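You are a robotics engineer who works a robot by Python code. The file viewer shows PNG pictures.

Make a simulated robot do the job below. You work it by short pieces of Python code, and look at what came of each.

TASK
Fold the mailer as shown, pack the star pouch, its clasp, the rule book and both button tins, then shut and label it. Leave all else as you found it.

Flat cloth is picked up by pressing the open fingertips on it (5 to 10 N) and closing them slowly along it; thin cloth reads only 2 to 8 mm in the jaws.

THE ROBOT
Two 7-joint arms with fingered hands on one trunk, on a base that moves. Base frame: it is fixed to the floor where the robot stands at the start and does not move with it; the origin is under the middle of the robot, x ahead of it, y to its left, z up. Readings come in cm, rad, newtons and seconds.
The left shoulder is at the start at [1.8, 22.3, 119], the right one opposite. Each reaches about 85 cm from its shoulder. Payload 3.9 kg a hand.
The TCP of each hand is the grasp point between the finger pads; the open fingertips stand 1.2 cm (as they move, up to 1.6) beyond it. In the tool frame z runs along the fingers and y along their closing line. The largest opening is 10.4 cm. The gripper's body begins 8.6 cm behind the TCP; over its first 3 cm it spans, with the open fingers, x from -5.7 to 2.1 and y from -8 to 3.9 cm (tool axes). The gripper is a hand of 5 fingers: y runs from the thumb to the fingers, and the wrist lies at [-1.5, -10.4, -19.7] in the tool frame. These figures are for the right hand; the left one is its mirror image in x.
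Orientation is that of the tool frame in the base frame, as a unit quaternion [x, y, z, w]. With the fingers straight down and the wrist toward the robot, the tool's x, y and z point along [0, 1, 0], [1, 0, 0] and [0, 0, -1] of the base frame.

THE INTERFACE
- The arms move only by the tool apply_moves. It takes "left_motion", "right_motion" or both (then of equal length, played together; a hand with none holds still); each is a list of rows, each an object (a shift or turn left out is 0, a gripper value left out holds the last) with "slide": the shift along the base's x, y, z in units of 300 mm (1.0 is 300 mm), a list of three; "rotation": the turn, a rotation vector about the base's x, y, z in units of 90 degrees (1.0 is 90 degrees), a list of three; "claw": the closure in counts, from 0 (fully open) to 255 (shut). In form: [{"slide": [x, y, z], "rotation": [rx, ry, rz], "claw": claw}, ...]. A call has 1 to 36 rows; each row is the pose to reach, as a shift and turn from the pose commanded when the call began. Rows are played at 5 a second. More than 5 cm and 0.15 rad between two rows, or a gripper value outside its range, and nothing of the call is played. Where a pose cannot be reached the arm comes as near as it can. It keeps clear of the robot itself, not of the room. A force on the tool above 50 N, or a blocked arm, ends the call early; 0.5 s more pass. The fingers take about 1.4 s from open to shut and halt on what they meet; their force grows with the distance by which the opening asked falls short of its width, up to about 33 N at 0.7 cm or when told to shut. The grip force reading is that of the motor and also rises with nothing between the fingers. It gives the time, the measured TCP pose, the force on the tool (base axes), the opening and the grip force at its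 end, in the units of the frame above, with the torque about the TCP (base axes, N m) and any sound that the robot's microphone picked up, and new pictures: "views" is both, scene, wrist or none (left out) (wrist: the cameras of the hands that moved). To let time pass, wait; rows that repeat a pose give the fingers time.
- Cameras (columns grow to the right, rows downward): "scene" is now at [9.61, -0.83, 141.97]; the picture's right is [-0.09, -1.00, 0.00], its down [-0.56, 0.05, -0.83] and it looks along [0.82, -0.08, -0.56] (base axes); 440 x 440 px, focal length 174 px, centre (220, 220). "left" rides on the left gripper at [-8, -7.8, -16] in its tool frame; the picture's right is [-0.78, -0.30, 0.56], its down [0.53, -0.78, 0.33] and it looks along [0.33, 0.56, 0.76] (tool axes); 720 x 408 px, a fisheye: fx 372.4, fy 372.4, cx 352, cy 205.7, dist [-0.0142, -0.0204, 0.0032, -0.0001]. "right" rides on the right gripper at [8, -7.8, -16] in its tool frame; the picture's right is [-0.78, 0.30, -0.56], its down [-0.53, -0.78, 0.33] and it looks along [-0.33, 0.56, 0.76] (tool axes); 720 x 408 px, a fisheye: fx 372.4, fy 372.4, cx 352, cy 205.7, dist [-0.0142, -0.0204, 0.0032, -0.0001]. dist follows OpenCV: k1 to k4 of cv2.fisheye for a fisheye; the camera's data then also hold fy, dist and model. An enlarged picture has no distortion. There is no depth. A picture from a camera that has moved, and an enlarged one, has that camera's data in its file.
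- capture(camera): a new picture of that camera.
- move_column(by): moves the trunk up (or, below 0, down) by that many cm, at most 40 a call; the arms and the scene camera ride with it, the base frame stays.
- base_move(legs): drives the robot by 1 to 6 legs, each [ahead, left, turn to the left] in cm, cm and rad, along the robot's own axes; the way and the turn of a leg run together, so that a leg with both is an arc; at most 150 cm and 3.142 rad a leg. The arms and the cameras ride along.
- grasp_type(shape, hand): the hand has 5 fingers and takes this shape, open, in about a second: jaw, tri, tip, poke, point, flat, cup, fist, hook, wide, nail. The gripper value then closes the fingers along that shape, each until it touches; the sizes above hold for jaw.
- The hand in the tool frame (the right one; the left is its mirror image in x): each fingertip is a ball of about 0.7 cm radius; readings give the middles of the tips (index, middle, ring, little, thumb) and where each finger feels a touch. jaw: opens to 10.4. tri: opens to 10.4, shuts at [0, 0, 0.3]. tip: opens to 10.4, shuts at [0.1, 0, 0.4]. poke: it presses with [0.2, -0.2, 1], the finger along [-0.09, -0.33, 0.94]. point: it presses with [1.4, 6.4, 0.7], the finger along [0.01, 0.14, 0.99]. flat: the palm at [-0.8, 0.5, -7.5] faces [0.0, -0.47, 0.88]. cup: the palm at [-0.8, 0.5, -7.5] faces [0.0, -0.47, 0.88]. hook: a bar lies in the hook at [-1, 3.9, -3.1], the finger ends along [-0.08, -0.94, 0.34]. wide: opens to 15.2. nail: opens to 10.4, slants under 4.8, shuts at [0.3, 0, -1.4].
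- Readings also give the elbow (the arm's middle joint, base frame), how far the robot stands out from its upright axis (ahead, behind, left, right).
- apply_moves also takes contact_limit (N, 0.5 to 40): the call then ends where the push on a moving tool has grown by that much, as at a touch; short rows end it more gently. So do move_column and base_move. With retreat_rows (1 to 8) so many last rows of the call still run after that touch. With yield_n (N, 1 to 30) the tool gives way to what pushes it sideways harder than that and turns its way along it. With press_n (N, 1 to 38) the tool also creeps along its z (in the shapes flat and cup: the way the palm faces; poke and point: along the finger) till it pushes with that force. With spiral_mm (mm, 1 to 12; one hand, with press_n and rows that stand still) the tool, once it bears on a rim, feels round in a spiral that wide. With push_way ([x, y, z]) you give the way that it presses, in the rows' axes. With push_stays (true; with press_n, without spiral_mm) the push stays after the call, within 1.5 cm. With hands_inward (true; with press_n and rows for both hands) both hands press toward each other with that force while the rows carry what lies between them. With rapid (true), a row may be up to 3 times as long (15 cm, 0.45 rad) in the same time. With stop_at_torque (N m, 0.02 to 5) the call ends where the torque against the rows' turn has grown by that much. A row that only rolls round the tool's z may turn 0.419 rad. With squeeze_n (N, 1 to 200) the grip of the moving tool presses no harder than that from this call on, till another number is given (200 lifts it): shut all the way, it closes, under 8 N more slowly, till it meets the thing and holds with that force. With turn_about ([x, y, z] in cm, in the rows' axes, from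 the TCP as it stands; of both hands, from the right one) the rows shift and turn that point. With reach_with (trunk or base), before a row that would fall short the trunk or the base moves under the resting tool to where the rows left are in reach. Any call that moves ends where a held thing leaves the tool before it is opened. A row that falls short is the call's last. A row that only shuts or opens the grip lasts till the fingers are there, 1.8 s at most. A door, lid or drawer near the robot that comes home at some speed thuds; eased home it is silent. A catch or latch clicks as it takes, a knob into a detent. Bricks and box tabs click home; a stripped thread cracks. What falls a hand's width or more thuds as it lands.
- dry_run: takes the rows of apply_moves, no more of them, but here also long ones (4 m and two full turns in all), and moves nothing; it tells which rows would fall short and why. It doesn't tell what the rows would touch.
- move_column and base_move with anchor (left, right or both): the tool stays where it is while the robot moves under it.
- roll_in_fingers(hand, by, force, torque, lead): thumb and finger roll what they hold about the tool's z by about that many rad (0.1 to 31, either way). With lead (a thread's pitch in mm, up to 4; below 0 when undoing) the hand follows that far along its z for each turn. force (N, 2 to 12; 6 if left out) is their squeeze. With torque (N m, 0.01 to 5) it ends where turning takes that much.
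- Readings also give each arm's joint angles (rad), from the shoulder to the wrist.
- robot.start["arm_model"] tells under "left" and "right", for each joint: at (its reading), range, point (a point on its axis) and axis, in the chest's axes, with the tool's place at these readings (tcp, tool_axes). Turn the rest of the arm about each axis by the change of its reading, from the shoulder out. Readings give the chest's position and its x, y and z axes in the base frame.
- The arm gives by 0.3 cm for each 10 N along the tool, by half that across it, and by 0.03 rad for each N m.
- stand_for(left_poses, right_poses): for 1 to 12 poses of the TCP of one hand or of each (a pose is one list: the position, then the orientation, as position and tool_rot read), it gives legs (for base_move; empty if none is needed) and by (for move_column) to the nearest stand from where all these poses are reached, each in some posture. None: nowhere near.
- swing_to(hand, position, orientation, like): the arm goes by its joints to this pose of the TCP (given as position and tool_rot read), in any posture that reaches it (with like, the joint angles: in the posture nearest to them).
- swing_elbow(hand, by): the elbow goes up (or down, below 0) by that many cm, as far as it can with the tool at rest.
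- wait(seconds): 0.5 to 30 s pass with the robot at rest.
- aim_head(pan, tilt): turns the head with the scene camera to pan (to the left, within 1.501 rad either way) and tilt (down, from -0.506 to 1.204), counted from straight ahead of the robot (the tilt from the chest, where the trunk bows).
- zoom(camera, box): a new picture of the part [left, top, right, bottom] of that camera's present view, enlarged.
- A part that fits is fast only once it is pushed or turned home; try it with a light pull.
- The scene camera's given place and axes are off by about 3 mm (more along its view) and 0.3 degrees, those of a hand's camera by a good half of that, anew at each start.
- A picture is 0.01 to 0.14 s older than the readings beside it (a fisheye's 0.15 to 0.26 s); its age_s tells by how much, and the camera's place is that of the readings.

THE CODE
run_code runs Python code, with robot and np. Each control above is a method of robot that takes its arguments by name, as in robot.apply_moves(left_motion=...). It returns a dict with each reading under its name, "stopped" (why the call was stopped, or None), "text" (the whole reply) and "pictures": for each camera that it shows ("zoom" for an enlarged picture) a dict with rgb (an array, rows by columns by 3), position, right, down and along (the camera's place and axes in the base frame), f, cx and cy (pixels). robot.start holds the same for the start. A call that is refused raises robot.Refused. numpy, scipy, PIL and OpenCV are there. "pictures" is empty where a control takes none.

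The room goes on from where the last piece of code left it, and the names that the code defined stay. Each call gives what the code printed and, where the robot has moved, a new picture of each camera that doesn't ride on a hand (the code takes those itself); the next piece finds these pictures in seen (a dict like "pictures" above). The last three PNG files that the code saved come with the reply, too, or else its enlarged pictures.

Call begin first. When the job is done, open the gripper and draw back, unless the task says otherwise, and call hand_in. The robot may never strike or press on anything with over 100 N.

Request:
begin()

```text
The code runs in /workdir/runs/start0.
time_s: 0.0
left_position: [55.81, 20.15, 101.65]
left_tool_rot: [0.707, 0.707, -0.002, -0.001]
left_contact_force: [-0.2, -0.6, -0.1]
left_wrist_torque: [-0.01, -0.03, -0.01]
left_finger_gap: 10.35
left_gripper_force: 0.1
left_shape: jaw
left_fingertips: [[-0.55, 5.81, 0.31], [1.09, 5.85, 0.45], [2.87, 5.92, 0.04], [4.24, 5.74, -2.0], [0.0, -5.98, 0.18]]
left_joint angles: [0.901, 0.363, -0.375, 1.749, 0.429, -1.815, 0.424]
left_elbow: [26.54, 33.22, 100.46]
right_position: [49.9, -21.11, 99.06]
right_tool_rot: [0.707, 0.708, -0.001, -0.001]
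right_contact_force: [0.6, 0.7, 0.1]
right_wrist_torque: [-0.01, -0.03, 0.0]
right_finger_gap: 10.36
right_gripper_force: 0.0
right_shape: jaw
right_fingertips: [[0.6, 5.77, 0.3], [-1.06, 5.89, 0.42], [-2.84, 5.88, -0.01], [-4.35, 5.68, -1.92], [-0.02, -5.92, 0.16]]
right_joint angles: [0.728, 0.429, -0.328, 1.997, 0.443, -1.874, 0.478]
right_elbow: [22.68, -35.47, 97.24]
trunk travel left (down, up): [-30.5, 8.7]
robot x, y, heading: [-0.2, 0.25, -0.004]
stands out: [63.5, 36.4, 40.4, 42.5]
chest position: [-2.04, -0.07, 118.93]
chest axes: [[0.9995, 0.0, -0.0302], [0.0, 1.0, 0.0001], [0.0302, -0.0001, 0.9995]]
head pan, tilt: [-0.093, 0.567]
at 0 s; pictures: scene
```

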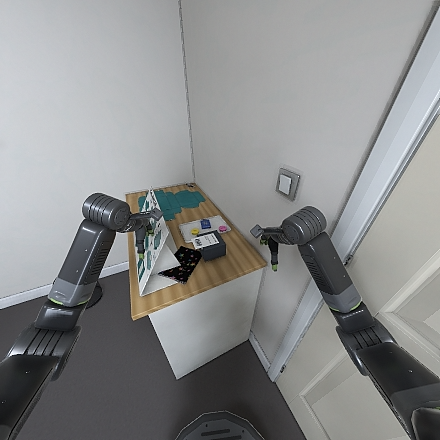

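```python
import numpy as np
from PIL import Image
print(robot.start.keys())
print(robot.start['arm_model'])
r=robot.zoom(camera='scene', box=[110,160,280,330])
print(r['text'])
p=r['pictures']['zoom']
print({k:v for k,v in p.items() if k!='rgb'}, p['rgb'].shape)
```

```text
dict_keys(['stopped', 'text', 'time_s', 'left_position', 'left_tool_rot', 'left_contact_force', 'left_wrist_torque', 'left_finger_gap', 'left_gripper_force', 'left_shape', 'left_fingertips', 'left_joint angles', 'left_elbow', 'right_position', 'right_tool_rot', 'right_contact_force', 'right_wrist_torque', 'right_finger_gap', 'right_gripper_force', 'right_shape', 'right_fingertips', 'right_joint angles', 'right_elbow', 'trunk travel left (down, up)', 'robot x, y, heading', 'stands out', 'chest position', 'chest axes', 'head pan, tilt', 'pictures', 'arm_model'])
{'left': {'at': [0.90059, 0.3625, -0.37455, 1.74847, 0.429, -1.81479, 0.42412], 'range': [[-1.15192, 2.96706], [-0.40143, 2.56563], [-2.56563, 2.56563], [0.03491, 2.51327], [-2.86234, 2.86234], [-2.00713, 2.00713], [-3.00197, 3.00197]], 'point': [[3.81, 15.36, 0.06], [3.81, 22.32, 0.06], [11.02, 25.8, -5.64], [29.21, 33.25, -17.63], [36.1, 29.96, -11.36], [47.17, 21.75, 3.9], [50.61, 21.75, -0.39]], 'axis': [[0.0, -1.0, 0.0001], [0.6199, 0.0001, 0.7847], [-0.7337, -0.3545, 0.5796], [0.0322, -0.8703, -0.4915], [-0.5384, 0.3993, -0.7421], [-0.321, -0.9114, -0.2575], [-0.626, 0.0002, 0.7798]], 'slides': [False, False, False, False, False, False, False], 'tcp': [58.22, 20.25, -15.5], 'tool_axes': [[0.0001, 1.0, -0.0002], [0.9995, -0.0001, 0.0307], [0.0307, -0.0002, -0.9995]]}, 'right': {'at': [0.72728, 0.42865, -0.32847, 1.99666, 0.44366, -1.87379, 0.47787], 'range': [[-1.15192, 2.96706], [-0.40143, 2.56563], [-2.56563, 2.56563], [0.03491, 2.51327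], [-2.86234, 2.86234], [-2.00713, 2.00713], [-3.00197, 3.00197]], 'point': [[3.81, -15.34, 0.06], [3.81, -22.29, 0.06], [9.77, -26.38, -6.61], [25.25, -35.32, -21.11], [31.6, -31.59, -14.52], [41.34, -22.57, 1.18], [44.79, -22.57, -3.11]], 'axis': [[0.0, -1.0, 0.0001], [-0.746, -0.0001, -0.666], [0.6057, -0.4156, -0.6785], [-0.0214, -0.8609, 0.5083], [0.4741, 0.4389, 0.7633], [0.3585, -0.888, 0.2879], [0.6261, 0.0, -0.7798]], 'slides': [False, False, False, False, False, False, False], 'tcp': [52.39, -21.07, -18.22], 'tool_axes': [[0.0001, 1.0, 0.0], [0.9995, -0.0001, 0.0307], [0.0307, 0.0, -0.9995]]}}
2.59 times; it has an f, cx and cy of its own
{'position': array([  9.61,  -0.83, 141.97]), 'right': array([-0.0919, -0.9958,  0.0027]), 'down': array([-0.56  ,  0.0494, -0.827 ]), 'along': array([ 0.8234, -0.0775, -0.5622]), 'f': 450.9, 'cx': 284.7, 'cy': 155.3, 'age_s': 0.014} (440, 440, 3)
at 0 s; pictures: 002_zoom.png
```

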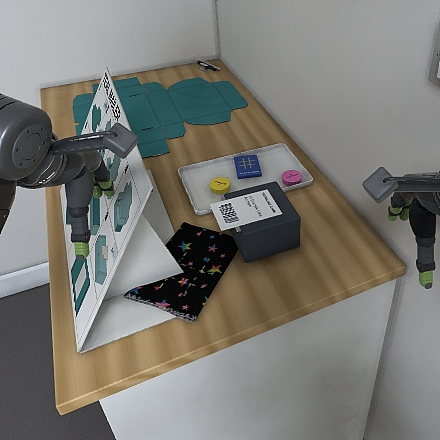

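```python
def save(p,name,scale=1):
    im=Image.fromarray(p['rgb'])
    if scale!=1: im=im.resize((int(im.width*scale),int(im.height*scale)),Image.LANCZOS)
    im.save(name)
r=robot.aim_head(pan=0.7,tilt=0.6); save(r['pictures']['scene'],'a.png',2)
pa=r['pictures']['scene']
r=robot.aim_head(pan=1.5,tilt=0.6); save(r['pictures']['scene'],'b.png',2)
pb=r['pictures']['scene']
r=robot.aim_head(pan=0.1,tilt=0.6); save(r['pictures']['scene'],'c.png',2)
pc=r['pictures']['scene']
print(r['text'])
```

```text
time_s: 5.0
left_position: [55.82, 20.15, 101.63]
left_tool_rot: [0.707, 0.707, -0.002, -0.001]
left_contact_force: [0.3, -1.0, -0.4]
left_wrist_torque: [0.02, -0.01, 0.02]
left_finger_gap: 10.35
left_gripper_force: 0.2
left_shape: jaw
left_fingertips: [[-0.55, 5.81, 0.31], [1.09, 5.85, 0.45], [2.87, 5.92, 0.04], [4.24, 5.74, -2.0], [0.0, -5.98, 0.18]]
left_joint angles: [0.901, 0.363, -0.375, 1.747, 0.429, -1.815, 0.424]
left_elbow: [26.54, 33.22, 100.46]
right_position: [49.9, -21.11, 99.04]
right_tool_rot: [0.707, 0.708, -0.001, -0.001]
right_contact_force: [-0.1, 0.9, 0.2]
right_wrist_torque: [0.0, 0.0, -0.03]
right_finger_gap: 10.36
right_gripper_force: 0.0
right_shape: jaw
right_fingertips: [[0.6, 5.77, 0.3], [-1.06, 5.89, 0.42], [-2.84, 5.88, -0.01], [-4.35, 5.68, -1.92], [-0.02, -5.92, 0.16]]
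right_joint angles: [0.728, 0.428, -0.328, 1.995, 0.443, -1.874, 0.478]
right_elbow: [22.68, -35.47, 97.24]
trunk travel left (down, up): [-30.5, 8.7]
robot x, y, heading: [-0.2, 0.25, -0.004]
stands out: [63.5, 36.4, 40.4, 42.5]
chest position: [-2.04, -0.07, 118.93]
chest axes: [[0.9995, 0.0, -0.0302], [0.0, 1.0, 0.0001], [0.0302, -0.0001, 0.9995]]
head pan, tilt: [0.099, 0.602]
at 5 s; pictures: scene, a.png, b.png, c.png
```

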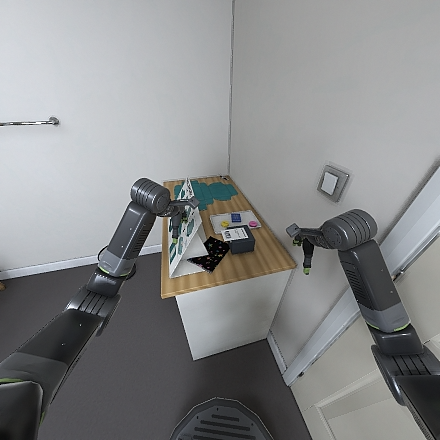

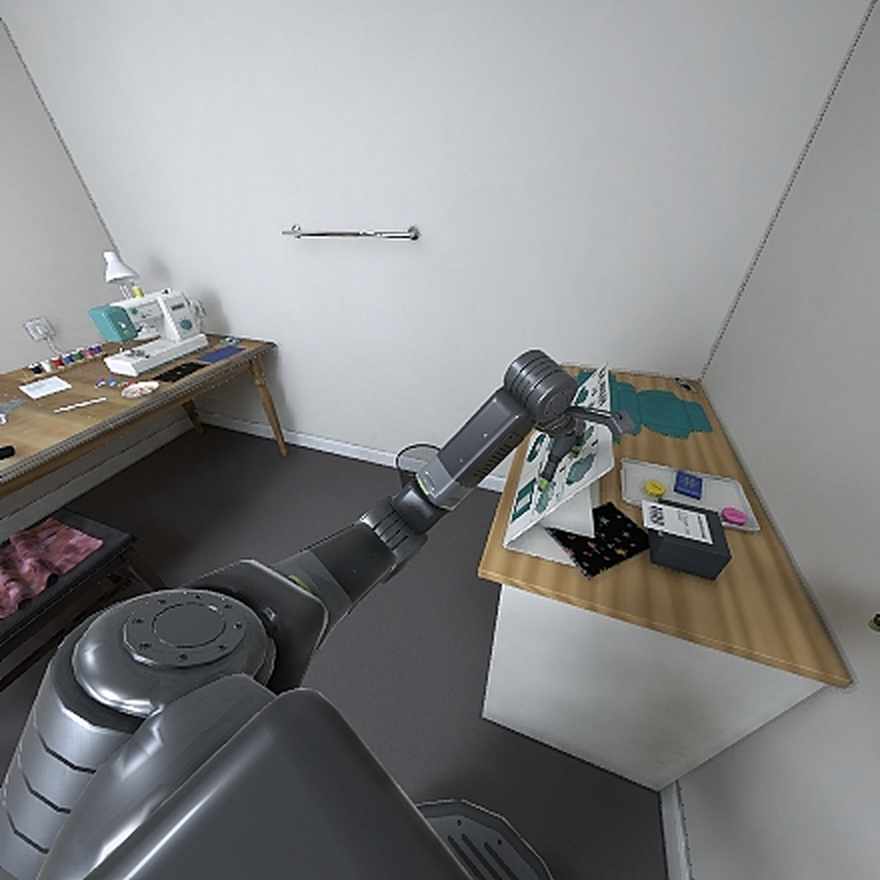

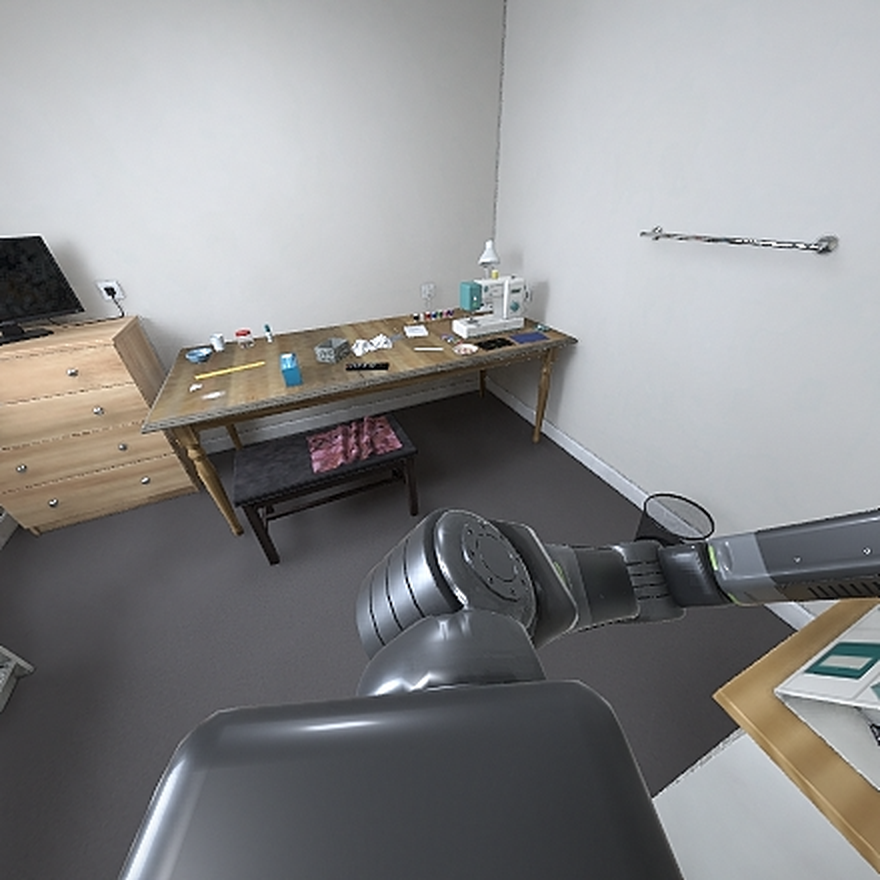

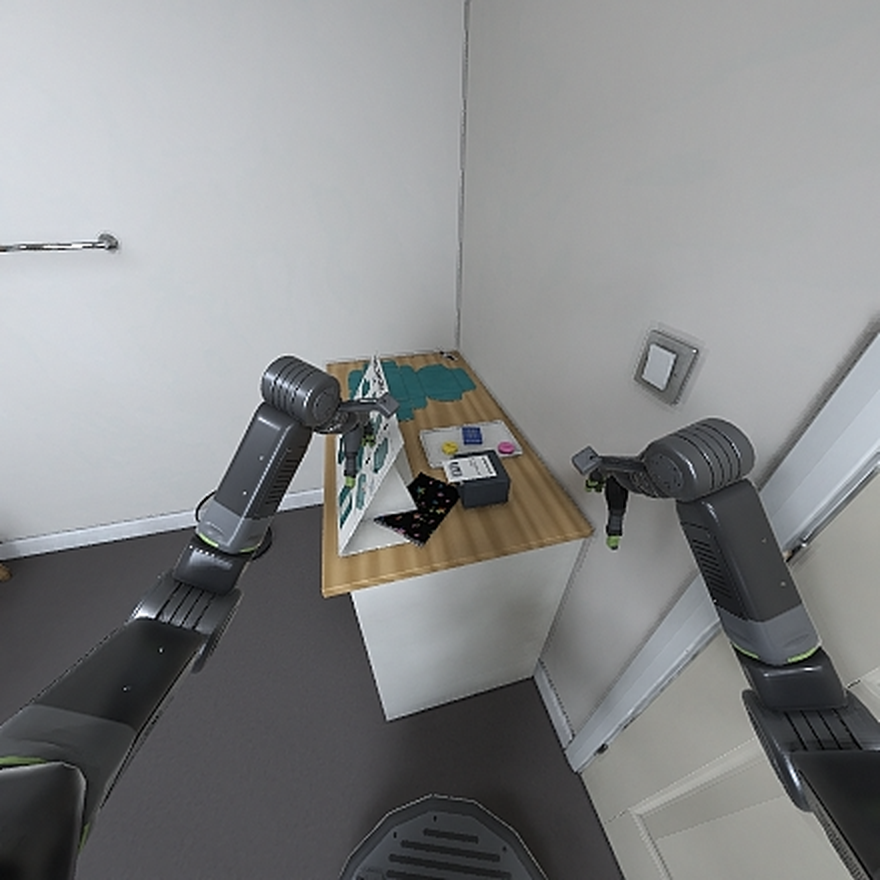

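```python
import cv2
from scipy.spatial.transform import Rotation as Rot
np.set_printoptions(precision=2,suppress=True,linewidth=150)
def ray(p,u,v):
    if p.get('dist') is not None and 'fish' in str(p.get('model','')):
        K=np.array([[p['f'],0,p['cx']],[0,p.get('fy',p['f']),p['cy']],[0,0,1.]])
        xy=cv2.fisheye.undistortPoints(np.array([[[u,v]]],float),K,np.array(p['dist'],float))[0,0]
        x,y=xy
    else:
        x=(u-p['cx'])/p['f']; y=(v-p['cy'])/p['f']
    d=np.array(p['along'])+x*np.array(p['right'])+y*np.array(p['down'])
    return np.array(p['position'],float), d/np.linalg.norm(d)
def onz(p,u,v,z):
    o,d=ray(p,u,v); return o+d*(z-o[2])/d[2]
def proj(p,X):
    X=np.atleast_2d(np.array(X,float))-np.array(p['position'])
    c=np.stack([X@np.array(p['right']),X@np.array(p['down']),X@np.array(p['along'])],1)
    if p.get('dist') is not None and 'fish' in str(p.get('model','')):
        r=np.hypot(c[:,0],c[:,1]); th=np.arctan2(r,c[:,2]); k=p['dist']
        td=th*(1+k[0]*th**2+k[1]*th**4+k[2]*th**6+k[3]*th**8)
        s=td/np.maximum(r,1e-9)
        return np.stack([p['cx']+p['f']*c[:,0]*s,p['cy']+p.get('fy',p['f'])*c[:,1]*s],1)
    return np.stack([p['cx']+p['f']*c[:,0]/c[:,2],p['cy']+p['f']*c[:,1]/c[:,2]],1)
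def tri(obs):
    A=np.zeros((3,3));b=np.zeros(3)
    for p,u,v in obs:
        o,d=ray(p,u,v);M=np.eye(3)-np.outer(d,d);A+=M;b+=M@o
    X=np.linalg.solve(A,b)
    res=[np.linalg.norm(np.cross(X-ray(p,u,v)[0],ray(p,u,v)[1])) for p,u,v in obs]
    return X,np.array(res)
for n,(u,v) in dict(cabL=(388,720),cabR=(535,680),wallR=(578,772),farwall1=(0,560),farwall2=(322,505)).items():
    print(n,onz(pc,u/2,v/2,0))
for z in (70,75,80):
  for n,(u,v) in dict(nl=(322,595),nr=(594,533),fl=(325,360),fr=(458,351)).items():
    print(z,n,onz(pc,u/2,v/2,z))
print('bin',onz(pb,680/2,517/2,28), 'bench',onz(pb,275/2,563/2,0),onz(pb,415/2,515/2,0),'tableleg',onz(pb,535/2,442/2,0))
```

```text
cabL [45.66 22.07  0.  ]
cabR [ 62.04 -27.3    0.  ]
wallR [ 38.92 -37.21   0.  ]
farwall1 [ 87.43 217.11   0.  ]
farwall2 [135.87  79.09   0.  ]
70 nl [47.9  30.65 70.  ]
70 nr [ 70.79 -32.25  70.  ]
70 fl [170.17  75.99  70.  ]
70 fr [188.3    9.23  70.  ]
75 nl [45.22 28.57 75.  ]
75 nr [ 66.51 -29.94  75.  ]
75 fl [158.96  70.75  75.  ]
75 fr [175.82   8.65  75.  ]
80 nl [42.54 26.49 80.  ]
80 nr [ 62.23 -27.63  80.  ]
80 fl [147.75  65.51  80.  ]
80 fr [163.35   8.07  80.  ]
bin [107.22 104.58  28.  ] bench [-74.71 119.49   0.  ] [ -6.76 143.83   0.  ] tableleg [ 78.36 204.29   0.  ]
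at 5 s; pictures: none, as the robot has not moved
```

```python
L0=robot.capture(camera='left')['pictures']['left']; R0=robot.capture(camera='right')['pictures']['right']
print({k:v for k,v in L0.items() if k!='rgb'})
save(L0,'a.png',1.5); save(R0,'b.png',1.5)
```

```text
{'position': array([ 48.17,  12.28, 117.78]), 'right': array([-0.3 , -0.78, -0.56]), 'down': array([-0.78,  0.54, -0.33]), 'along': array([ 0.55,  0.33, -0.76]), 'f': 372.4, 'cx': 352.0, 'cy': 205.7, 'fy': 372.4, 'dist': array([-0.01, -0.02,  0.  , -0.  ]), 'model': 'fisheye', 'age_s': 0.209}
at 5 s; pictures: a.png, b.png
```

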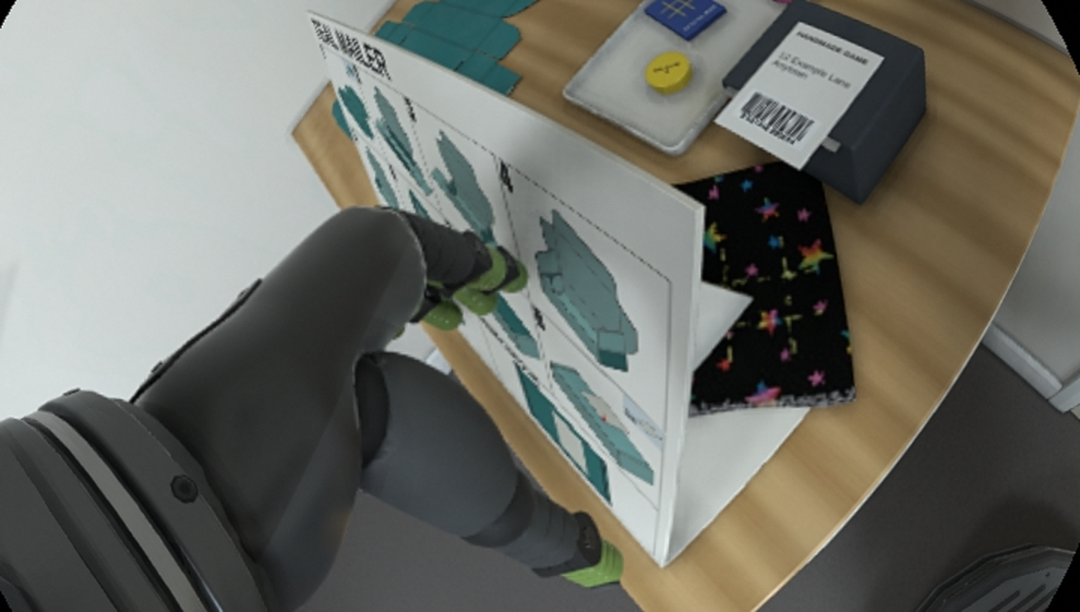

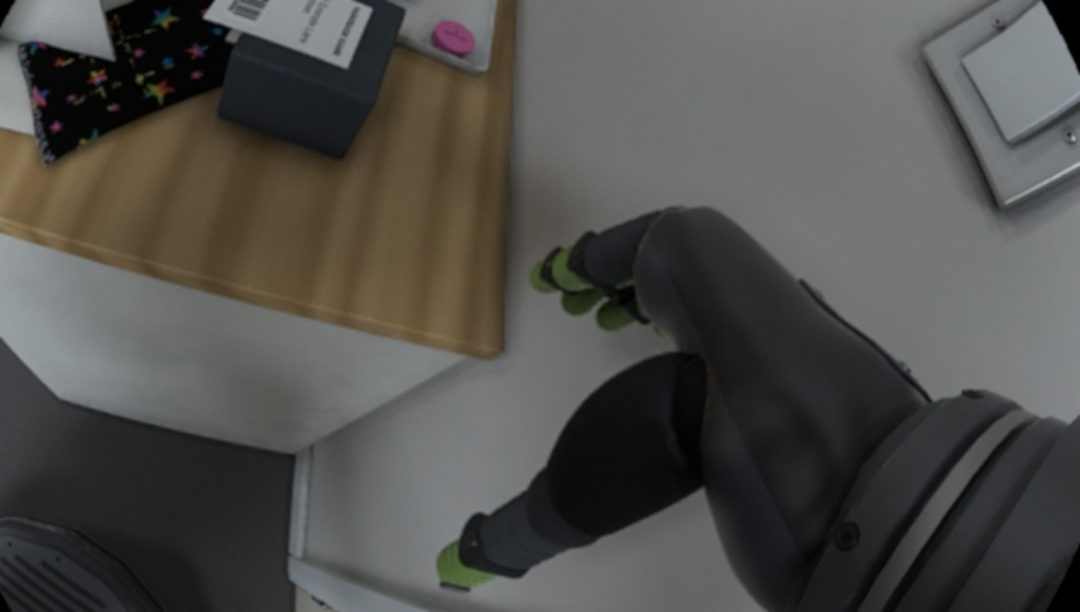

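```python
z0=r0=None
Z=robot.zoom(camera='scene', box=[140,160,310,330])['pictures']['zoom']
save(Z,'c.png',2)
s=1.5
print('table nr',tri([(R0,503/s,351/s),(pc,594/2,533/2)]))
print('sign bot near',tri([(L0,662/s,566/s),(pc,340/2,555/2)]))
print('sign top near',tri([(L0,700/s,205/s),(pc,402/2,442/2)]))
print('sign top far',tri([(L0,308/s,12/s),(pc,376/2,356/2)]))
print('table fl',tri([(L0,291/s,133/s),(pc,325/2,360/2)]))
print('pouch corner',tri([(L0,856/s,400/s),(R0,48/s,164/s),(pc,423/2,546/2)]))
print('printer corner',tri([(L0,862/s,203/s),(R0,219/s,117/s),(pc,466/2,508/2)]))
```

```text
table nr (array([ 65.53, -29.43,  76.14]), array([0.02, 0.02]))
sign bot near (array([50.87, 25.87, 80.73]), array([0.14, 0.14]))
sign top near (array([ 55.8 ,  12.02, 106.78]), array([0.01, 0.01]))
sign top far (array([ 89.25,  24.77, 107.68]), array([0.05, 0.05]))
table fl (array([167.03,  74.91,  70.94]), array([0.51, 0.51]))
pouch corner (array([54.84,  9.2 , 80.16]), array([0.3 , 0.19, 0.21]))
printer corner (array([66.31,  0.71, 80.28]), array([0.18, 0.12, 0.25]))
at 5 s; pictures: c.png
```

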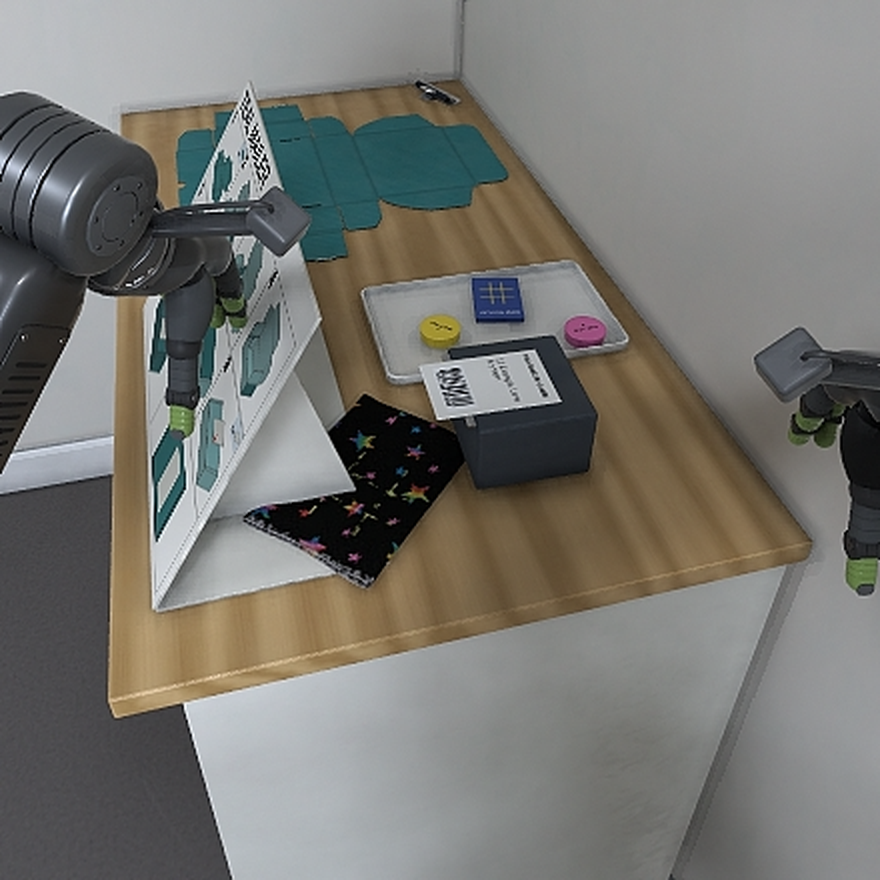

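```python
ST={'r':robot.wait(seconds=0.5)}
def upd(r):
    if 'left_position' in r: ST['r']=r
    return r
def pose(h):
    r=ST['r']; return np.array(r[h+'_position'],float), Rot.from_quat(r[h+'_tool_rot'])
def brief(r=None):
    r=r or ST['r']
    for h in('left','right'):
        if h+'_position' in r:
            print(h,np.array(r[h+'_position']),'F',r[h+'_contact_force'],'gap',r[h+'_finger_gap'],'g',r[h+'_gripper_force'])
    print('stopped:',r['stopped'],'t',r['time_s'])
def lin(d,n,rv=(0,0,0),claw=None):
    rows=[]
    for i in range(1,n+1):
        row={'slide':list(np.array(d,float)*i/n/30),'rotation':list(np.array(rv,float)*i/n/(np.pi/2))}
        if claw is not None: row['claw']=claw
        rows.append(row)
    return rows
r=upd(robot.apply_moves(left_motion=lin([-2,5,6],4),right_motion=lin([-2,3,6],4)))
r=upd(robot.move_column(by=8))
r=upd(robot.apply_moves(left_motion=lin([-10,0,3],4),right_motion=lin([-4,0,5],4)))
print(r['text'])
print(onz(pc,436/2,797/2,20),onz(pc,436/2,797/2,30))
```

```text
time_s: 9.1
left_position: [52.49, 22.79, 113.39]
left_tool_rot: [0.707, 0.707, -0.001, 0.0]
left_contact_force: [0.4, -0.2, 0.0]
left_wrist_torque: [-0.02, 0.0, 0.04]
left_finger_gap: 10.4
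left_gripper_force: 0.0
left_shape: jaw
left_fingertips: [[-0.55, 5.81, 0.31], [1.09, 5.85, 0.45], [2.87, 5.92, 0.04], [4.24, 5.74, -2.0], [0.0, -5.98, 0.18]]
left_joint angles: [0.897, 0.415, -0.307, 1.847, 0.499, -1.93, 0.414]
left_elbow: [26.06, 35.19, 109.83]
right_position: [48.03, -19.26, 111.21]
right_tool_rot: [0.707, 0.708, -0.001, -0.002]
right_contact_force: [-0.2, -0.2, 0.1]
right_wrist_torque: [-0.03, 0.0, -0.04]
right_finger_gap: 10.39
right_gripper_force: 0.0
right_shape: jaw
right_fingertips: [[0.6, 5.77, 0.3], [-1.06, 5.89, 0.42], [-2.84, 5.88, -0.01], [-4.35, 5.68, -1.92], [-0.02, -5.92, 0.16]]
right_joint angles: [0.819, 0.438, -0.393, 2.035, 0.515, -1.981, 0.578]
right_elbow: [24.0, -35.55, 108.05]
left joints allow a turn about the tool's z of: [2.443, -2.618]
right joints allow a turn about the tool's z of: [2.443, -3.665]
the right forearm leant on something, up to 18 N
trunk travel left (down, up): [-38.6, 0.5]
robot x, y, heading: [-0.2, 0.25, -0.004]
stands out: [60.1, 30.4, 42.2, 42.7]
chest position: [-2.71, -0.1, 127.25]
chest axes: [[1.0, -0.0002, -0.0025], [0.0002, 1.0, -0.0001], [0.0025, 0.0001, 1.0]]
head pan, tilt: [0.099, 0.602]
stops so far: 2
stopped in row 3 (right hand): the arm was blocked (forearm on something outside); the commanded pose is now the measured one
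[26.66  3.95 20.  ] [25.25  3.69 30.  ]
at 9 s; pictures: scene
```

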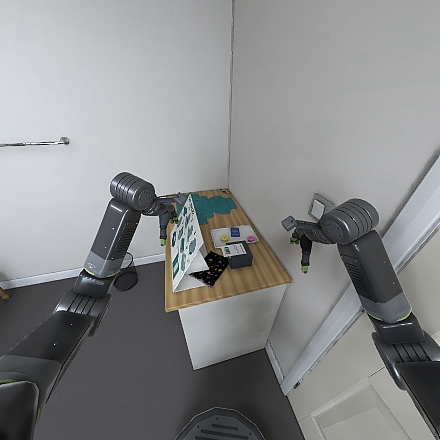

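```python
r=upd(robot.base_move(legs=[[-17,45,0]]))
print(r['text'])
```

```text
time_s: 11.9
left_position: [34.64, 68.5, 113.37]
left_tool_rot: [0.703, 0.712, 0.001, 0.003]
left_contact_force: [-0.7, 0.5, 0.4]
left_wrist_torque: [-0.05, -0.01, -0.02]
left_finger_gap: 10.4
left_gripper_force: 0.1
left_shape: jaw
left_fingertips: [[-0.55, 5.81, 0.31], [1.09, 5.85, 0.45], [2.87, 5.92, 0.04], [4.24, 5.74, -2.0], [0.0, -5.98, 0.18]]
left_joint angles: [0.899, 0.414, -0.309, 1.843, 0.496, -1.93, 0.414]
left_elbow: [8.01, 79.82, 109.73]
right_position: [30.54, 26.4, 111.44]
right_tool_rot: [0.704, 0.71, -0.002, 0.001]
right_contact_force: [0.6, 0.0, -0.3]
right_wrist_torque: [-0.02, 0.0, 0.0]
right_finger_gap: 10.39
right_gripper_force: 0.0
right_shape: jaw
right_fingertips: [[0.6, 5.77, 0.3], [-1.06, 5.89, 0.42], [-2.84, 5.88, -0.01], [-4.35, 5.68, -1.92], [-0.02, -5.92, 0.16]]
right_joint angles: [0.817, 0.442, -0.389, 2.035, 0.518, -1.979, 0.574]
right_elbow: [7.08, 9.57, 107.71]
trunk travel left (down, up): [-38.6, 0.5]
robot x, y, heading: [-17.41, 45.17, 0.014]
stands out: [60.0, 30.5, 42.4, 42.4]
chest position: [-20.46, 45.27, 127.23]
chest axes: [[0.9999, 0.0114, -0.0007], [-0.0114, 0.9999, -0.0036], [0.0007, 0.0036, 1.0]]
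head pan, tilt: [0.099, 0.602]
stops so far: 2
at 12 s; pictures: scene
```

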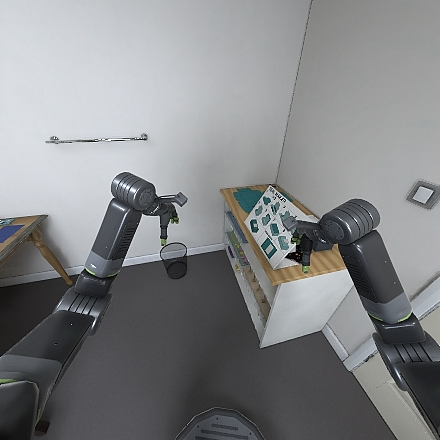

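```python
def basepose():
    return np.array(ST['r']['robot x, y, heading'],float)
def leg_to(x,y):
    b=basepose(); c,s=np.cos(b[2]),np.sin(b[2]); d=np.array([x,y])-b[:2]
    return [float(c*d[0]+s*d[1]),float(-s*d[0]+c*d[1]),0.0]
b=basepose()
r=upd(robot.base_move(legs=[[0,30,0]]))
r=upd(robot.base_move(legs=[leg_to(35,90),[0,0,float(-1.22-basepose()[2])]]))
brief(); print(basepose())
r=upd(robot.aim_head(pan=0.0,tilt=0.7)); save(r['pictures']['scene'],'a.png',2)
S1=r['pictures']['scene']
```

```text
left [ 75.5   50.37 113.51] F [-0.6, 0.4, -0.5] gap 10.4 g 0.0
right [ 34.54  39.08 111.19] F [-0.3, -0.6, 0.2] gap 10.39 g 0.0
stopped: None t 20.9
[35.2  90.82 -1.2 ]
at 22 s; pictures: scene, a.png
```

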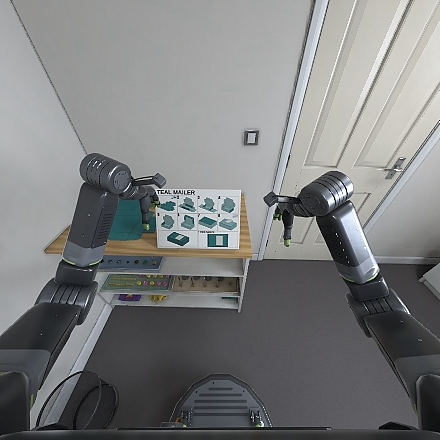

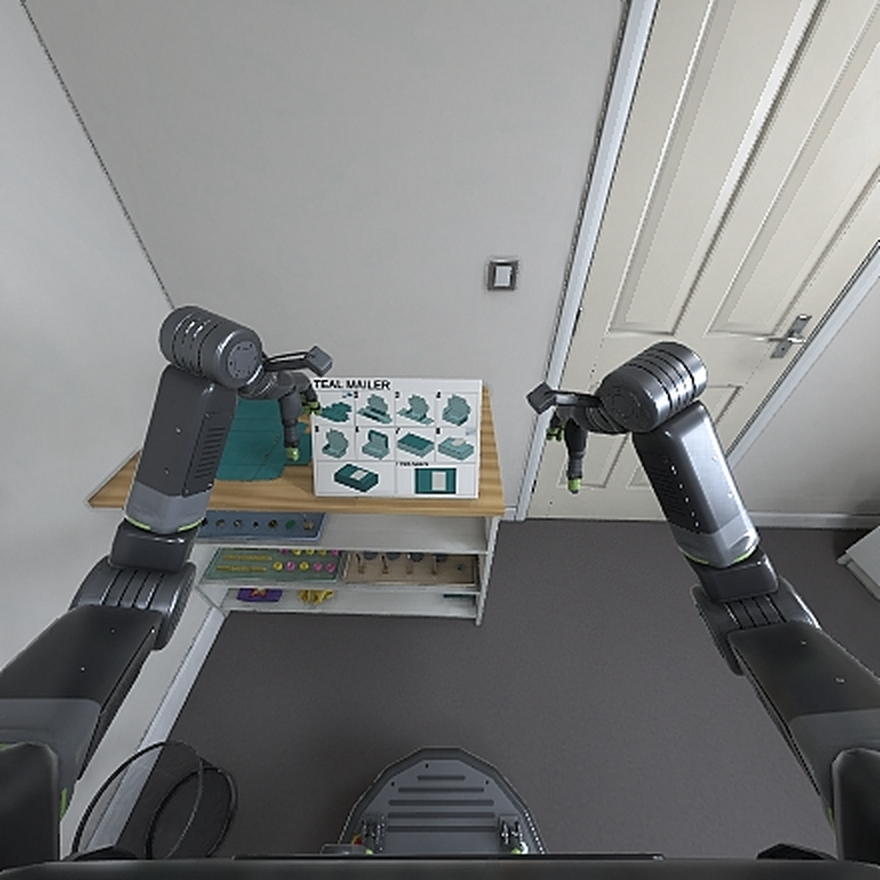

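```python
Z=robot.zoom(camera='scene', box=[152,174,246,268])['pictures']['zoom']; save(Z,'a.png',2)
Z=robot.zoom(camera='scene', box=[90,240,170,320])['pictures']['zoom']; save(Z,'b.png',2)
Z=robot.zoom(camera='scene', box=[165,240,245,320])['pictures']['zoom']; save(Z,'c.png',2)
```

```text
at 22 s; pictures: a.png, b.png, c.png
```

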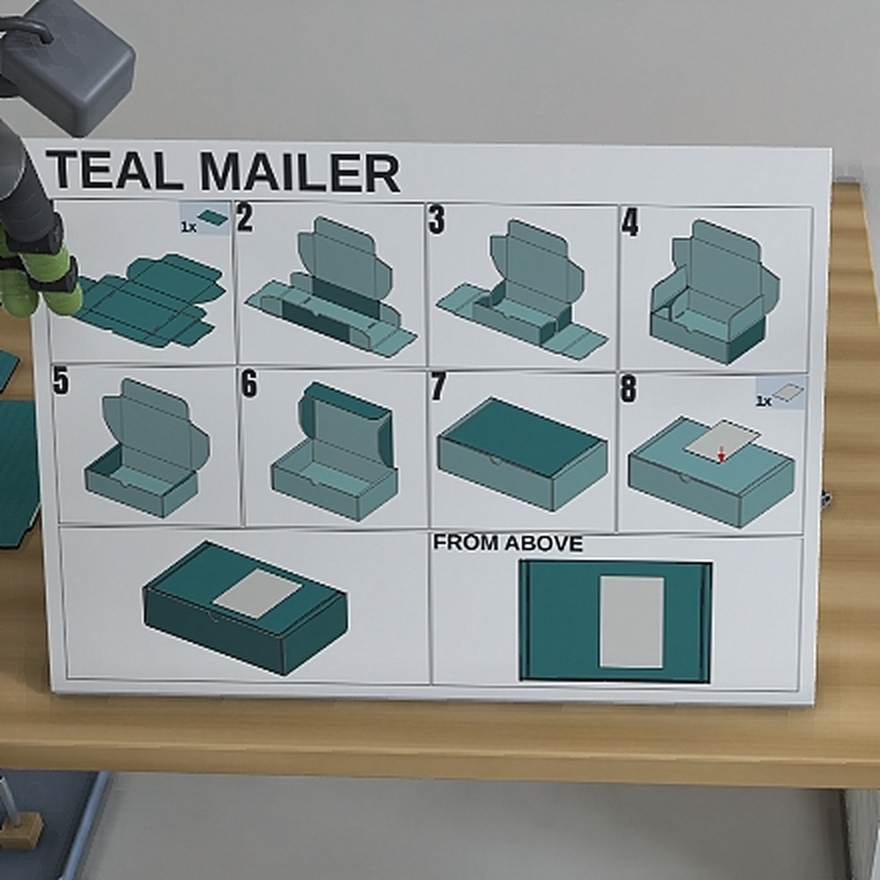

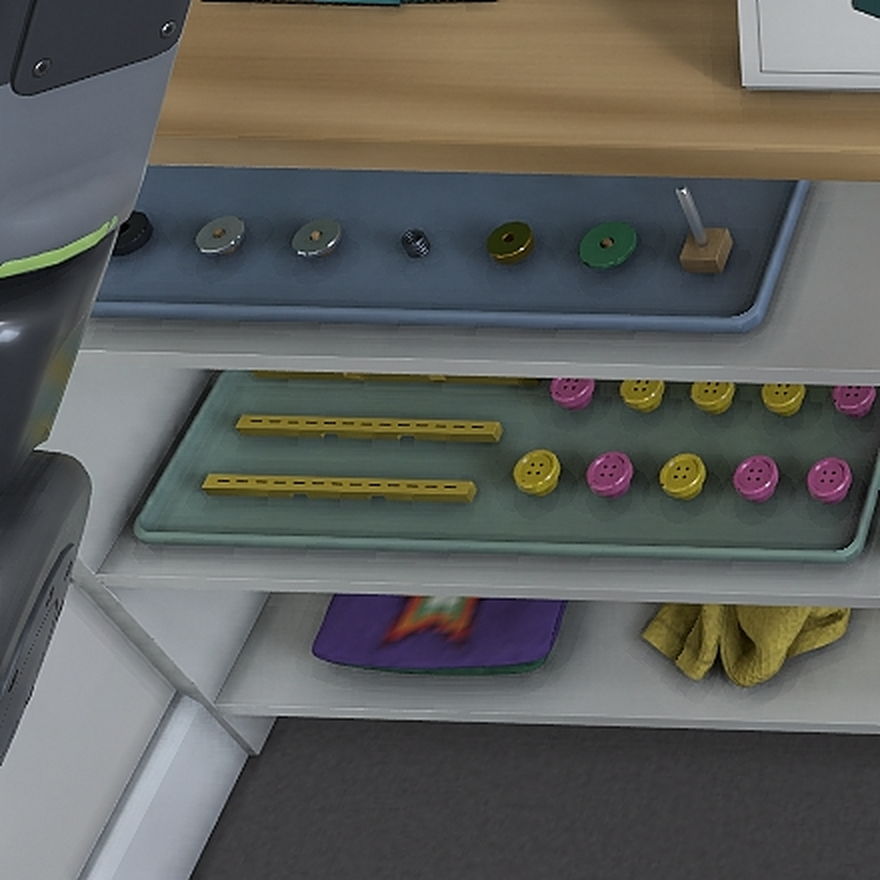

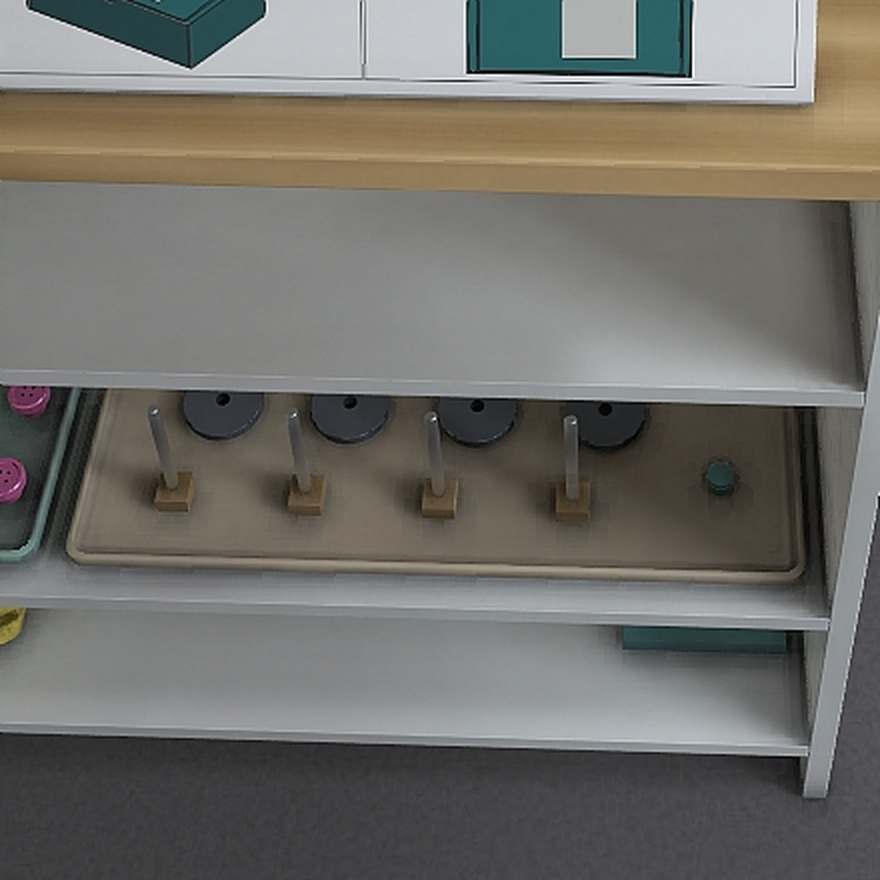

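```python
r=upd(robot.base_move(legs=[[22,0,0]]))
r=upd(robot.aim_head(pan=0.05,tilt=0.75)); save(r['pictures']['scene'],'a.png',2)
S2=r['pictures']['scene']
brief(); print(basepose())
```

```text
left [ 83.43  29.53 113.41] F [0.2, -0.4, -0.1] gap 10.4 g 0.1
right [ 42.56  18.49 111.34] F [0.2, 0.3, -1.0] gap 10.39 g 0.2
stopped: None t 25.5
[42.98 70.25 -1.2 ]
at 26 s; pictures: scene, a.png
```

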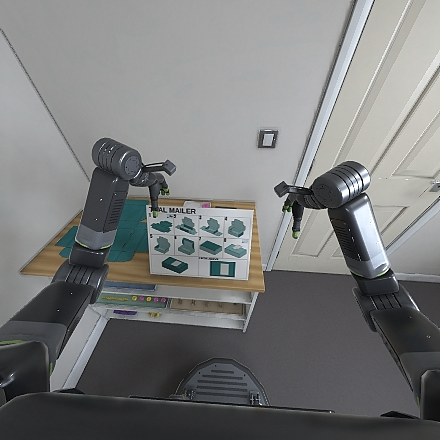

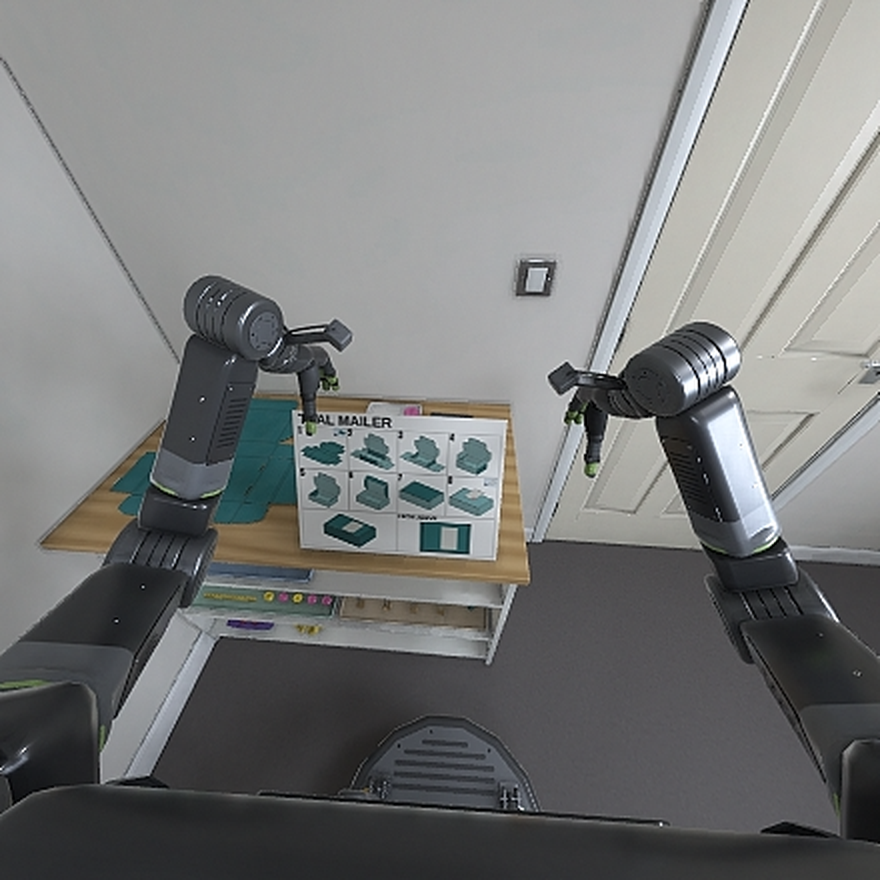

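```python
Z1=robot.zoom(camera='scene', box=[147,208,203,264])['pictures']['zoom']; save(Z1,'a.png',2.2)
Z2=robot.zoom(camera='scene', box=[196,210,252,266])['pictures']['zoom']; save(Z2,'b.png',2.2)
Z3=robot.zoom(camera='scene', box=[196,232,252,288])['pictures']['zoom']; save(Z3,'c.png',2.2)
```

```text
at 26 s; pictures: a.png, b.png, c.png
```

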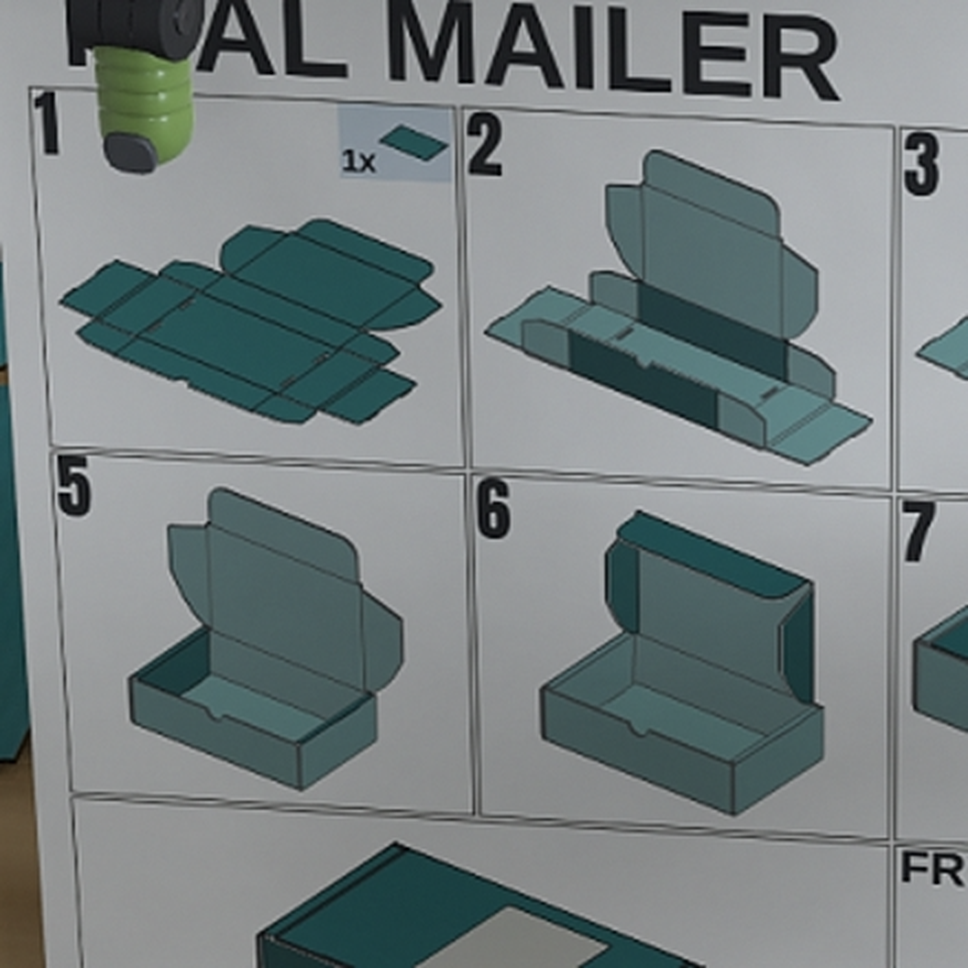

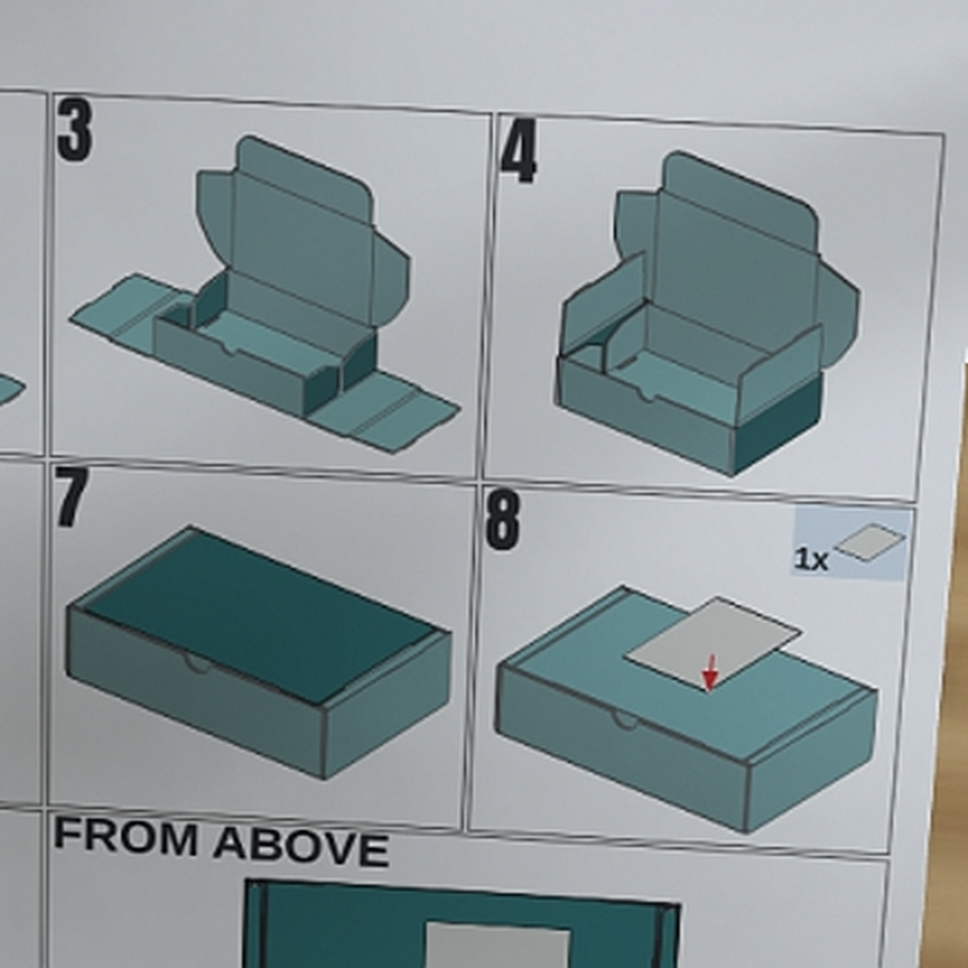

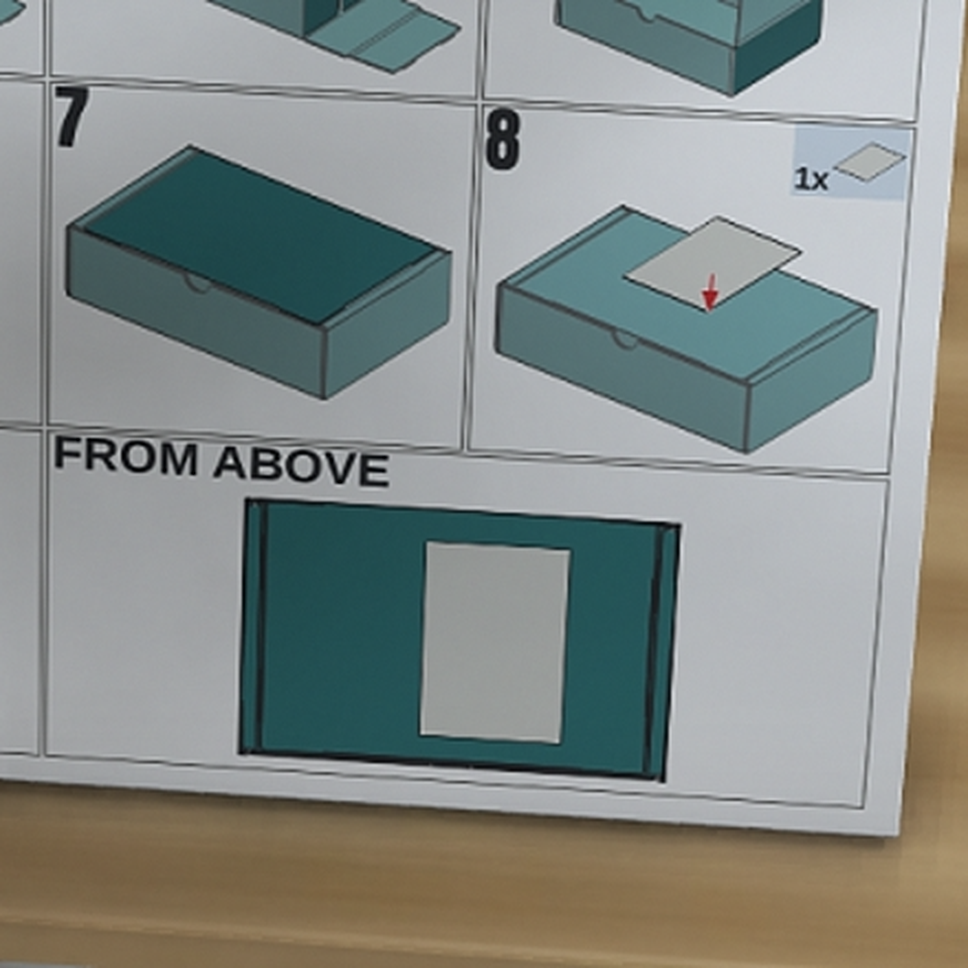

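```python
A=onz(S2,38/2,544/2,80);B=onz(S2,530/2,579/2,80);print(A,B,np.degrees(np.arctan2(*(A-B)[1::-1])))
A=onz(S1,88/2,502/2,80);B=onz(S1,505/2,510/2,80);print(A,B,np.degrees(np.arctan2(*(A-B)[1::-1])))
print(tri([(S2,530/2,579/2),(S1,505/2,510/2),(pc,322/2,595/2)]))
TH=np.radians(20.0)
RW=Rot.from_euler('z',TH-np.pi/2)   # table frame -> base frame
def W(p): return RW.inv().apply(p)
def Bf(p): return RW.apply(p)
print('front edge',W(A),W(B))
print('back right',W(onz(S2,511/2,403/2,80)))
print('bin top',[W(onz(S1,u/2,v/2,28)) for u,v in[(165,742),(203,780),(75,850)]])
print('bin bot',[W(onz(S1,u/2,v/2,0)) for u,v in[(205,765),(237,800),(150,845)]])
print('bin top (b)',[W(onz(pb,u/2,v/2,28)) for u,v in[(644,505),(715,528),(670,494)]])
print('base', W([*basepose()[:2],0]),[W(onz(S2,u/2,v/2,20)) for u,v in[(448,716),(352,785),(538,805)]])
print('cab foot',W(onz(S1,480/2,625/2,0)),W(onz(S1,225/2,620/2,0)),W(onz(S1,160/2,740/2,0)))
```

```text
[143.19  62.89  80.  ] [42.94 26.35 80.  ] 20.028560107189495
[142.52  62.89  80.  ] [43.12 26.31 80.  ] 20.20291151449493
(array([42.89, 26.42, 79.98]), array([0.09, 0.24, 0.32]))
front edge [-10.35 155.43  80.  ] [-9.98 49.52 80.  ]
back right [49.04 48.84 80.  ]
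bin top [array([-48.47, 137.92,  28.  ]), array([-55.36, 123.82,  28.  ]), array([-67.34, 146.45,  28.  ])]
bin bot [array([-49.64, 138.82,   0.  ]), array([-56.96, 125.08,   0.  ]), array([-66.29, 145.24,   0.  ])]
bin top (b) [array([-73.12, 128.98,  28.  ]), array([-51.49, 143.64,  28.  ]), array([-72.97, 145.25,  28.  ])]
base [-51.31  64.41   0.  ] [array([-24.27,  64.26,  20.  ]), array([-40.5 ,  88.61,  20.  ]), array([-40.55,  40.3 ,  20.  ])]
cab foot [-5.09 49.53  0.  ] [ -6.03 154.48   0.  ] [-44.08 156.9    0.  ]
at 26 s; pictures: none, as the robot has not moved
```

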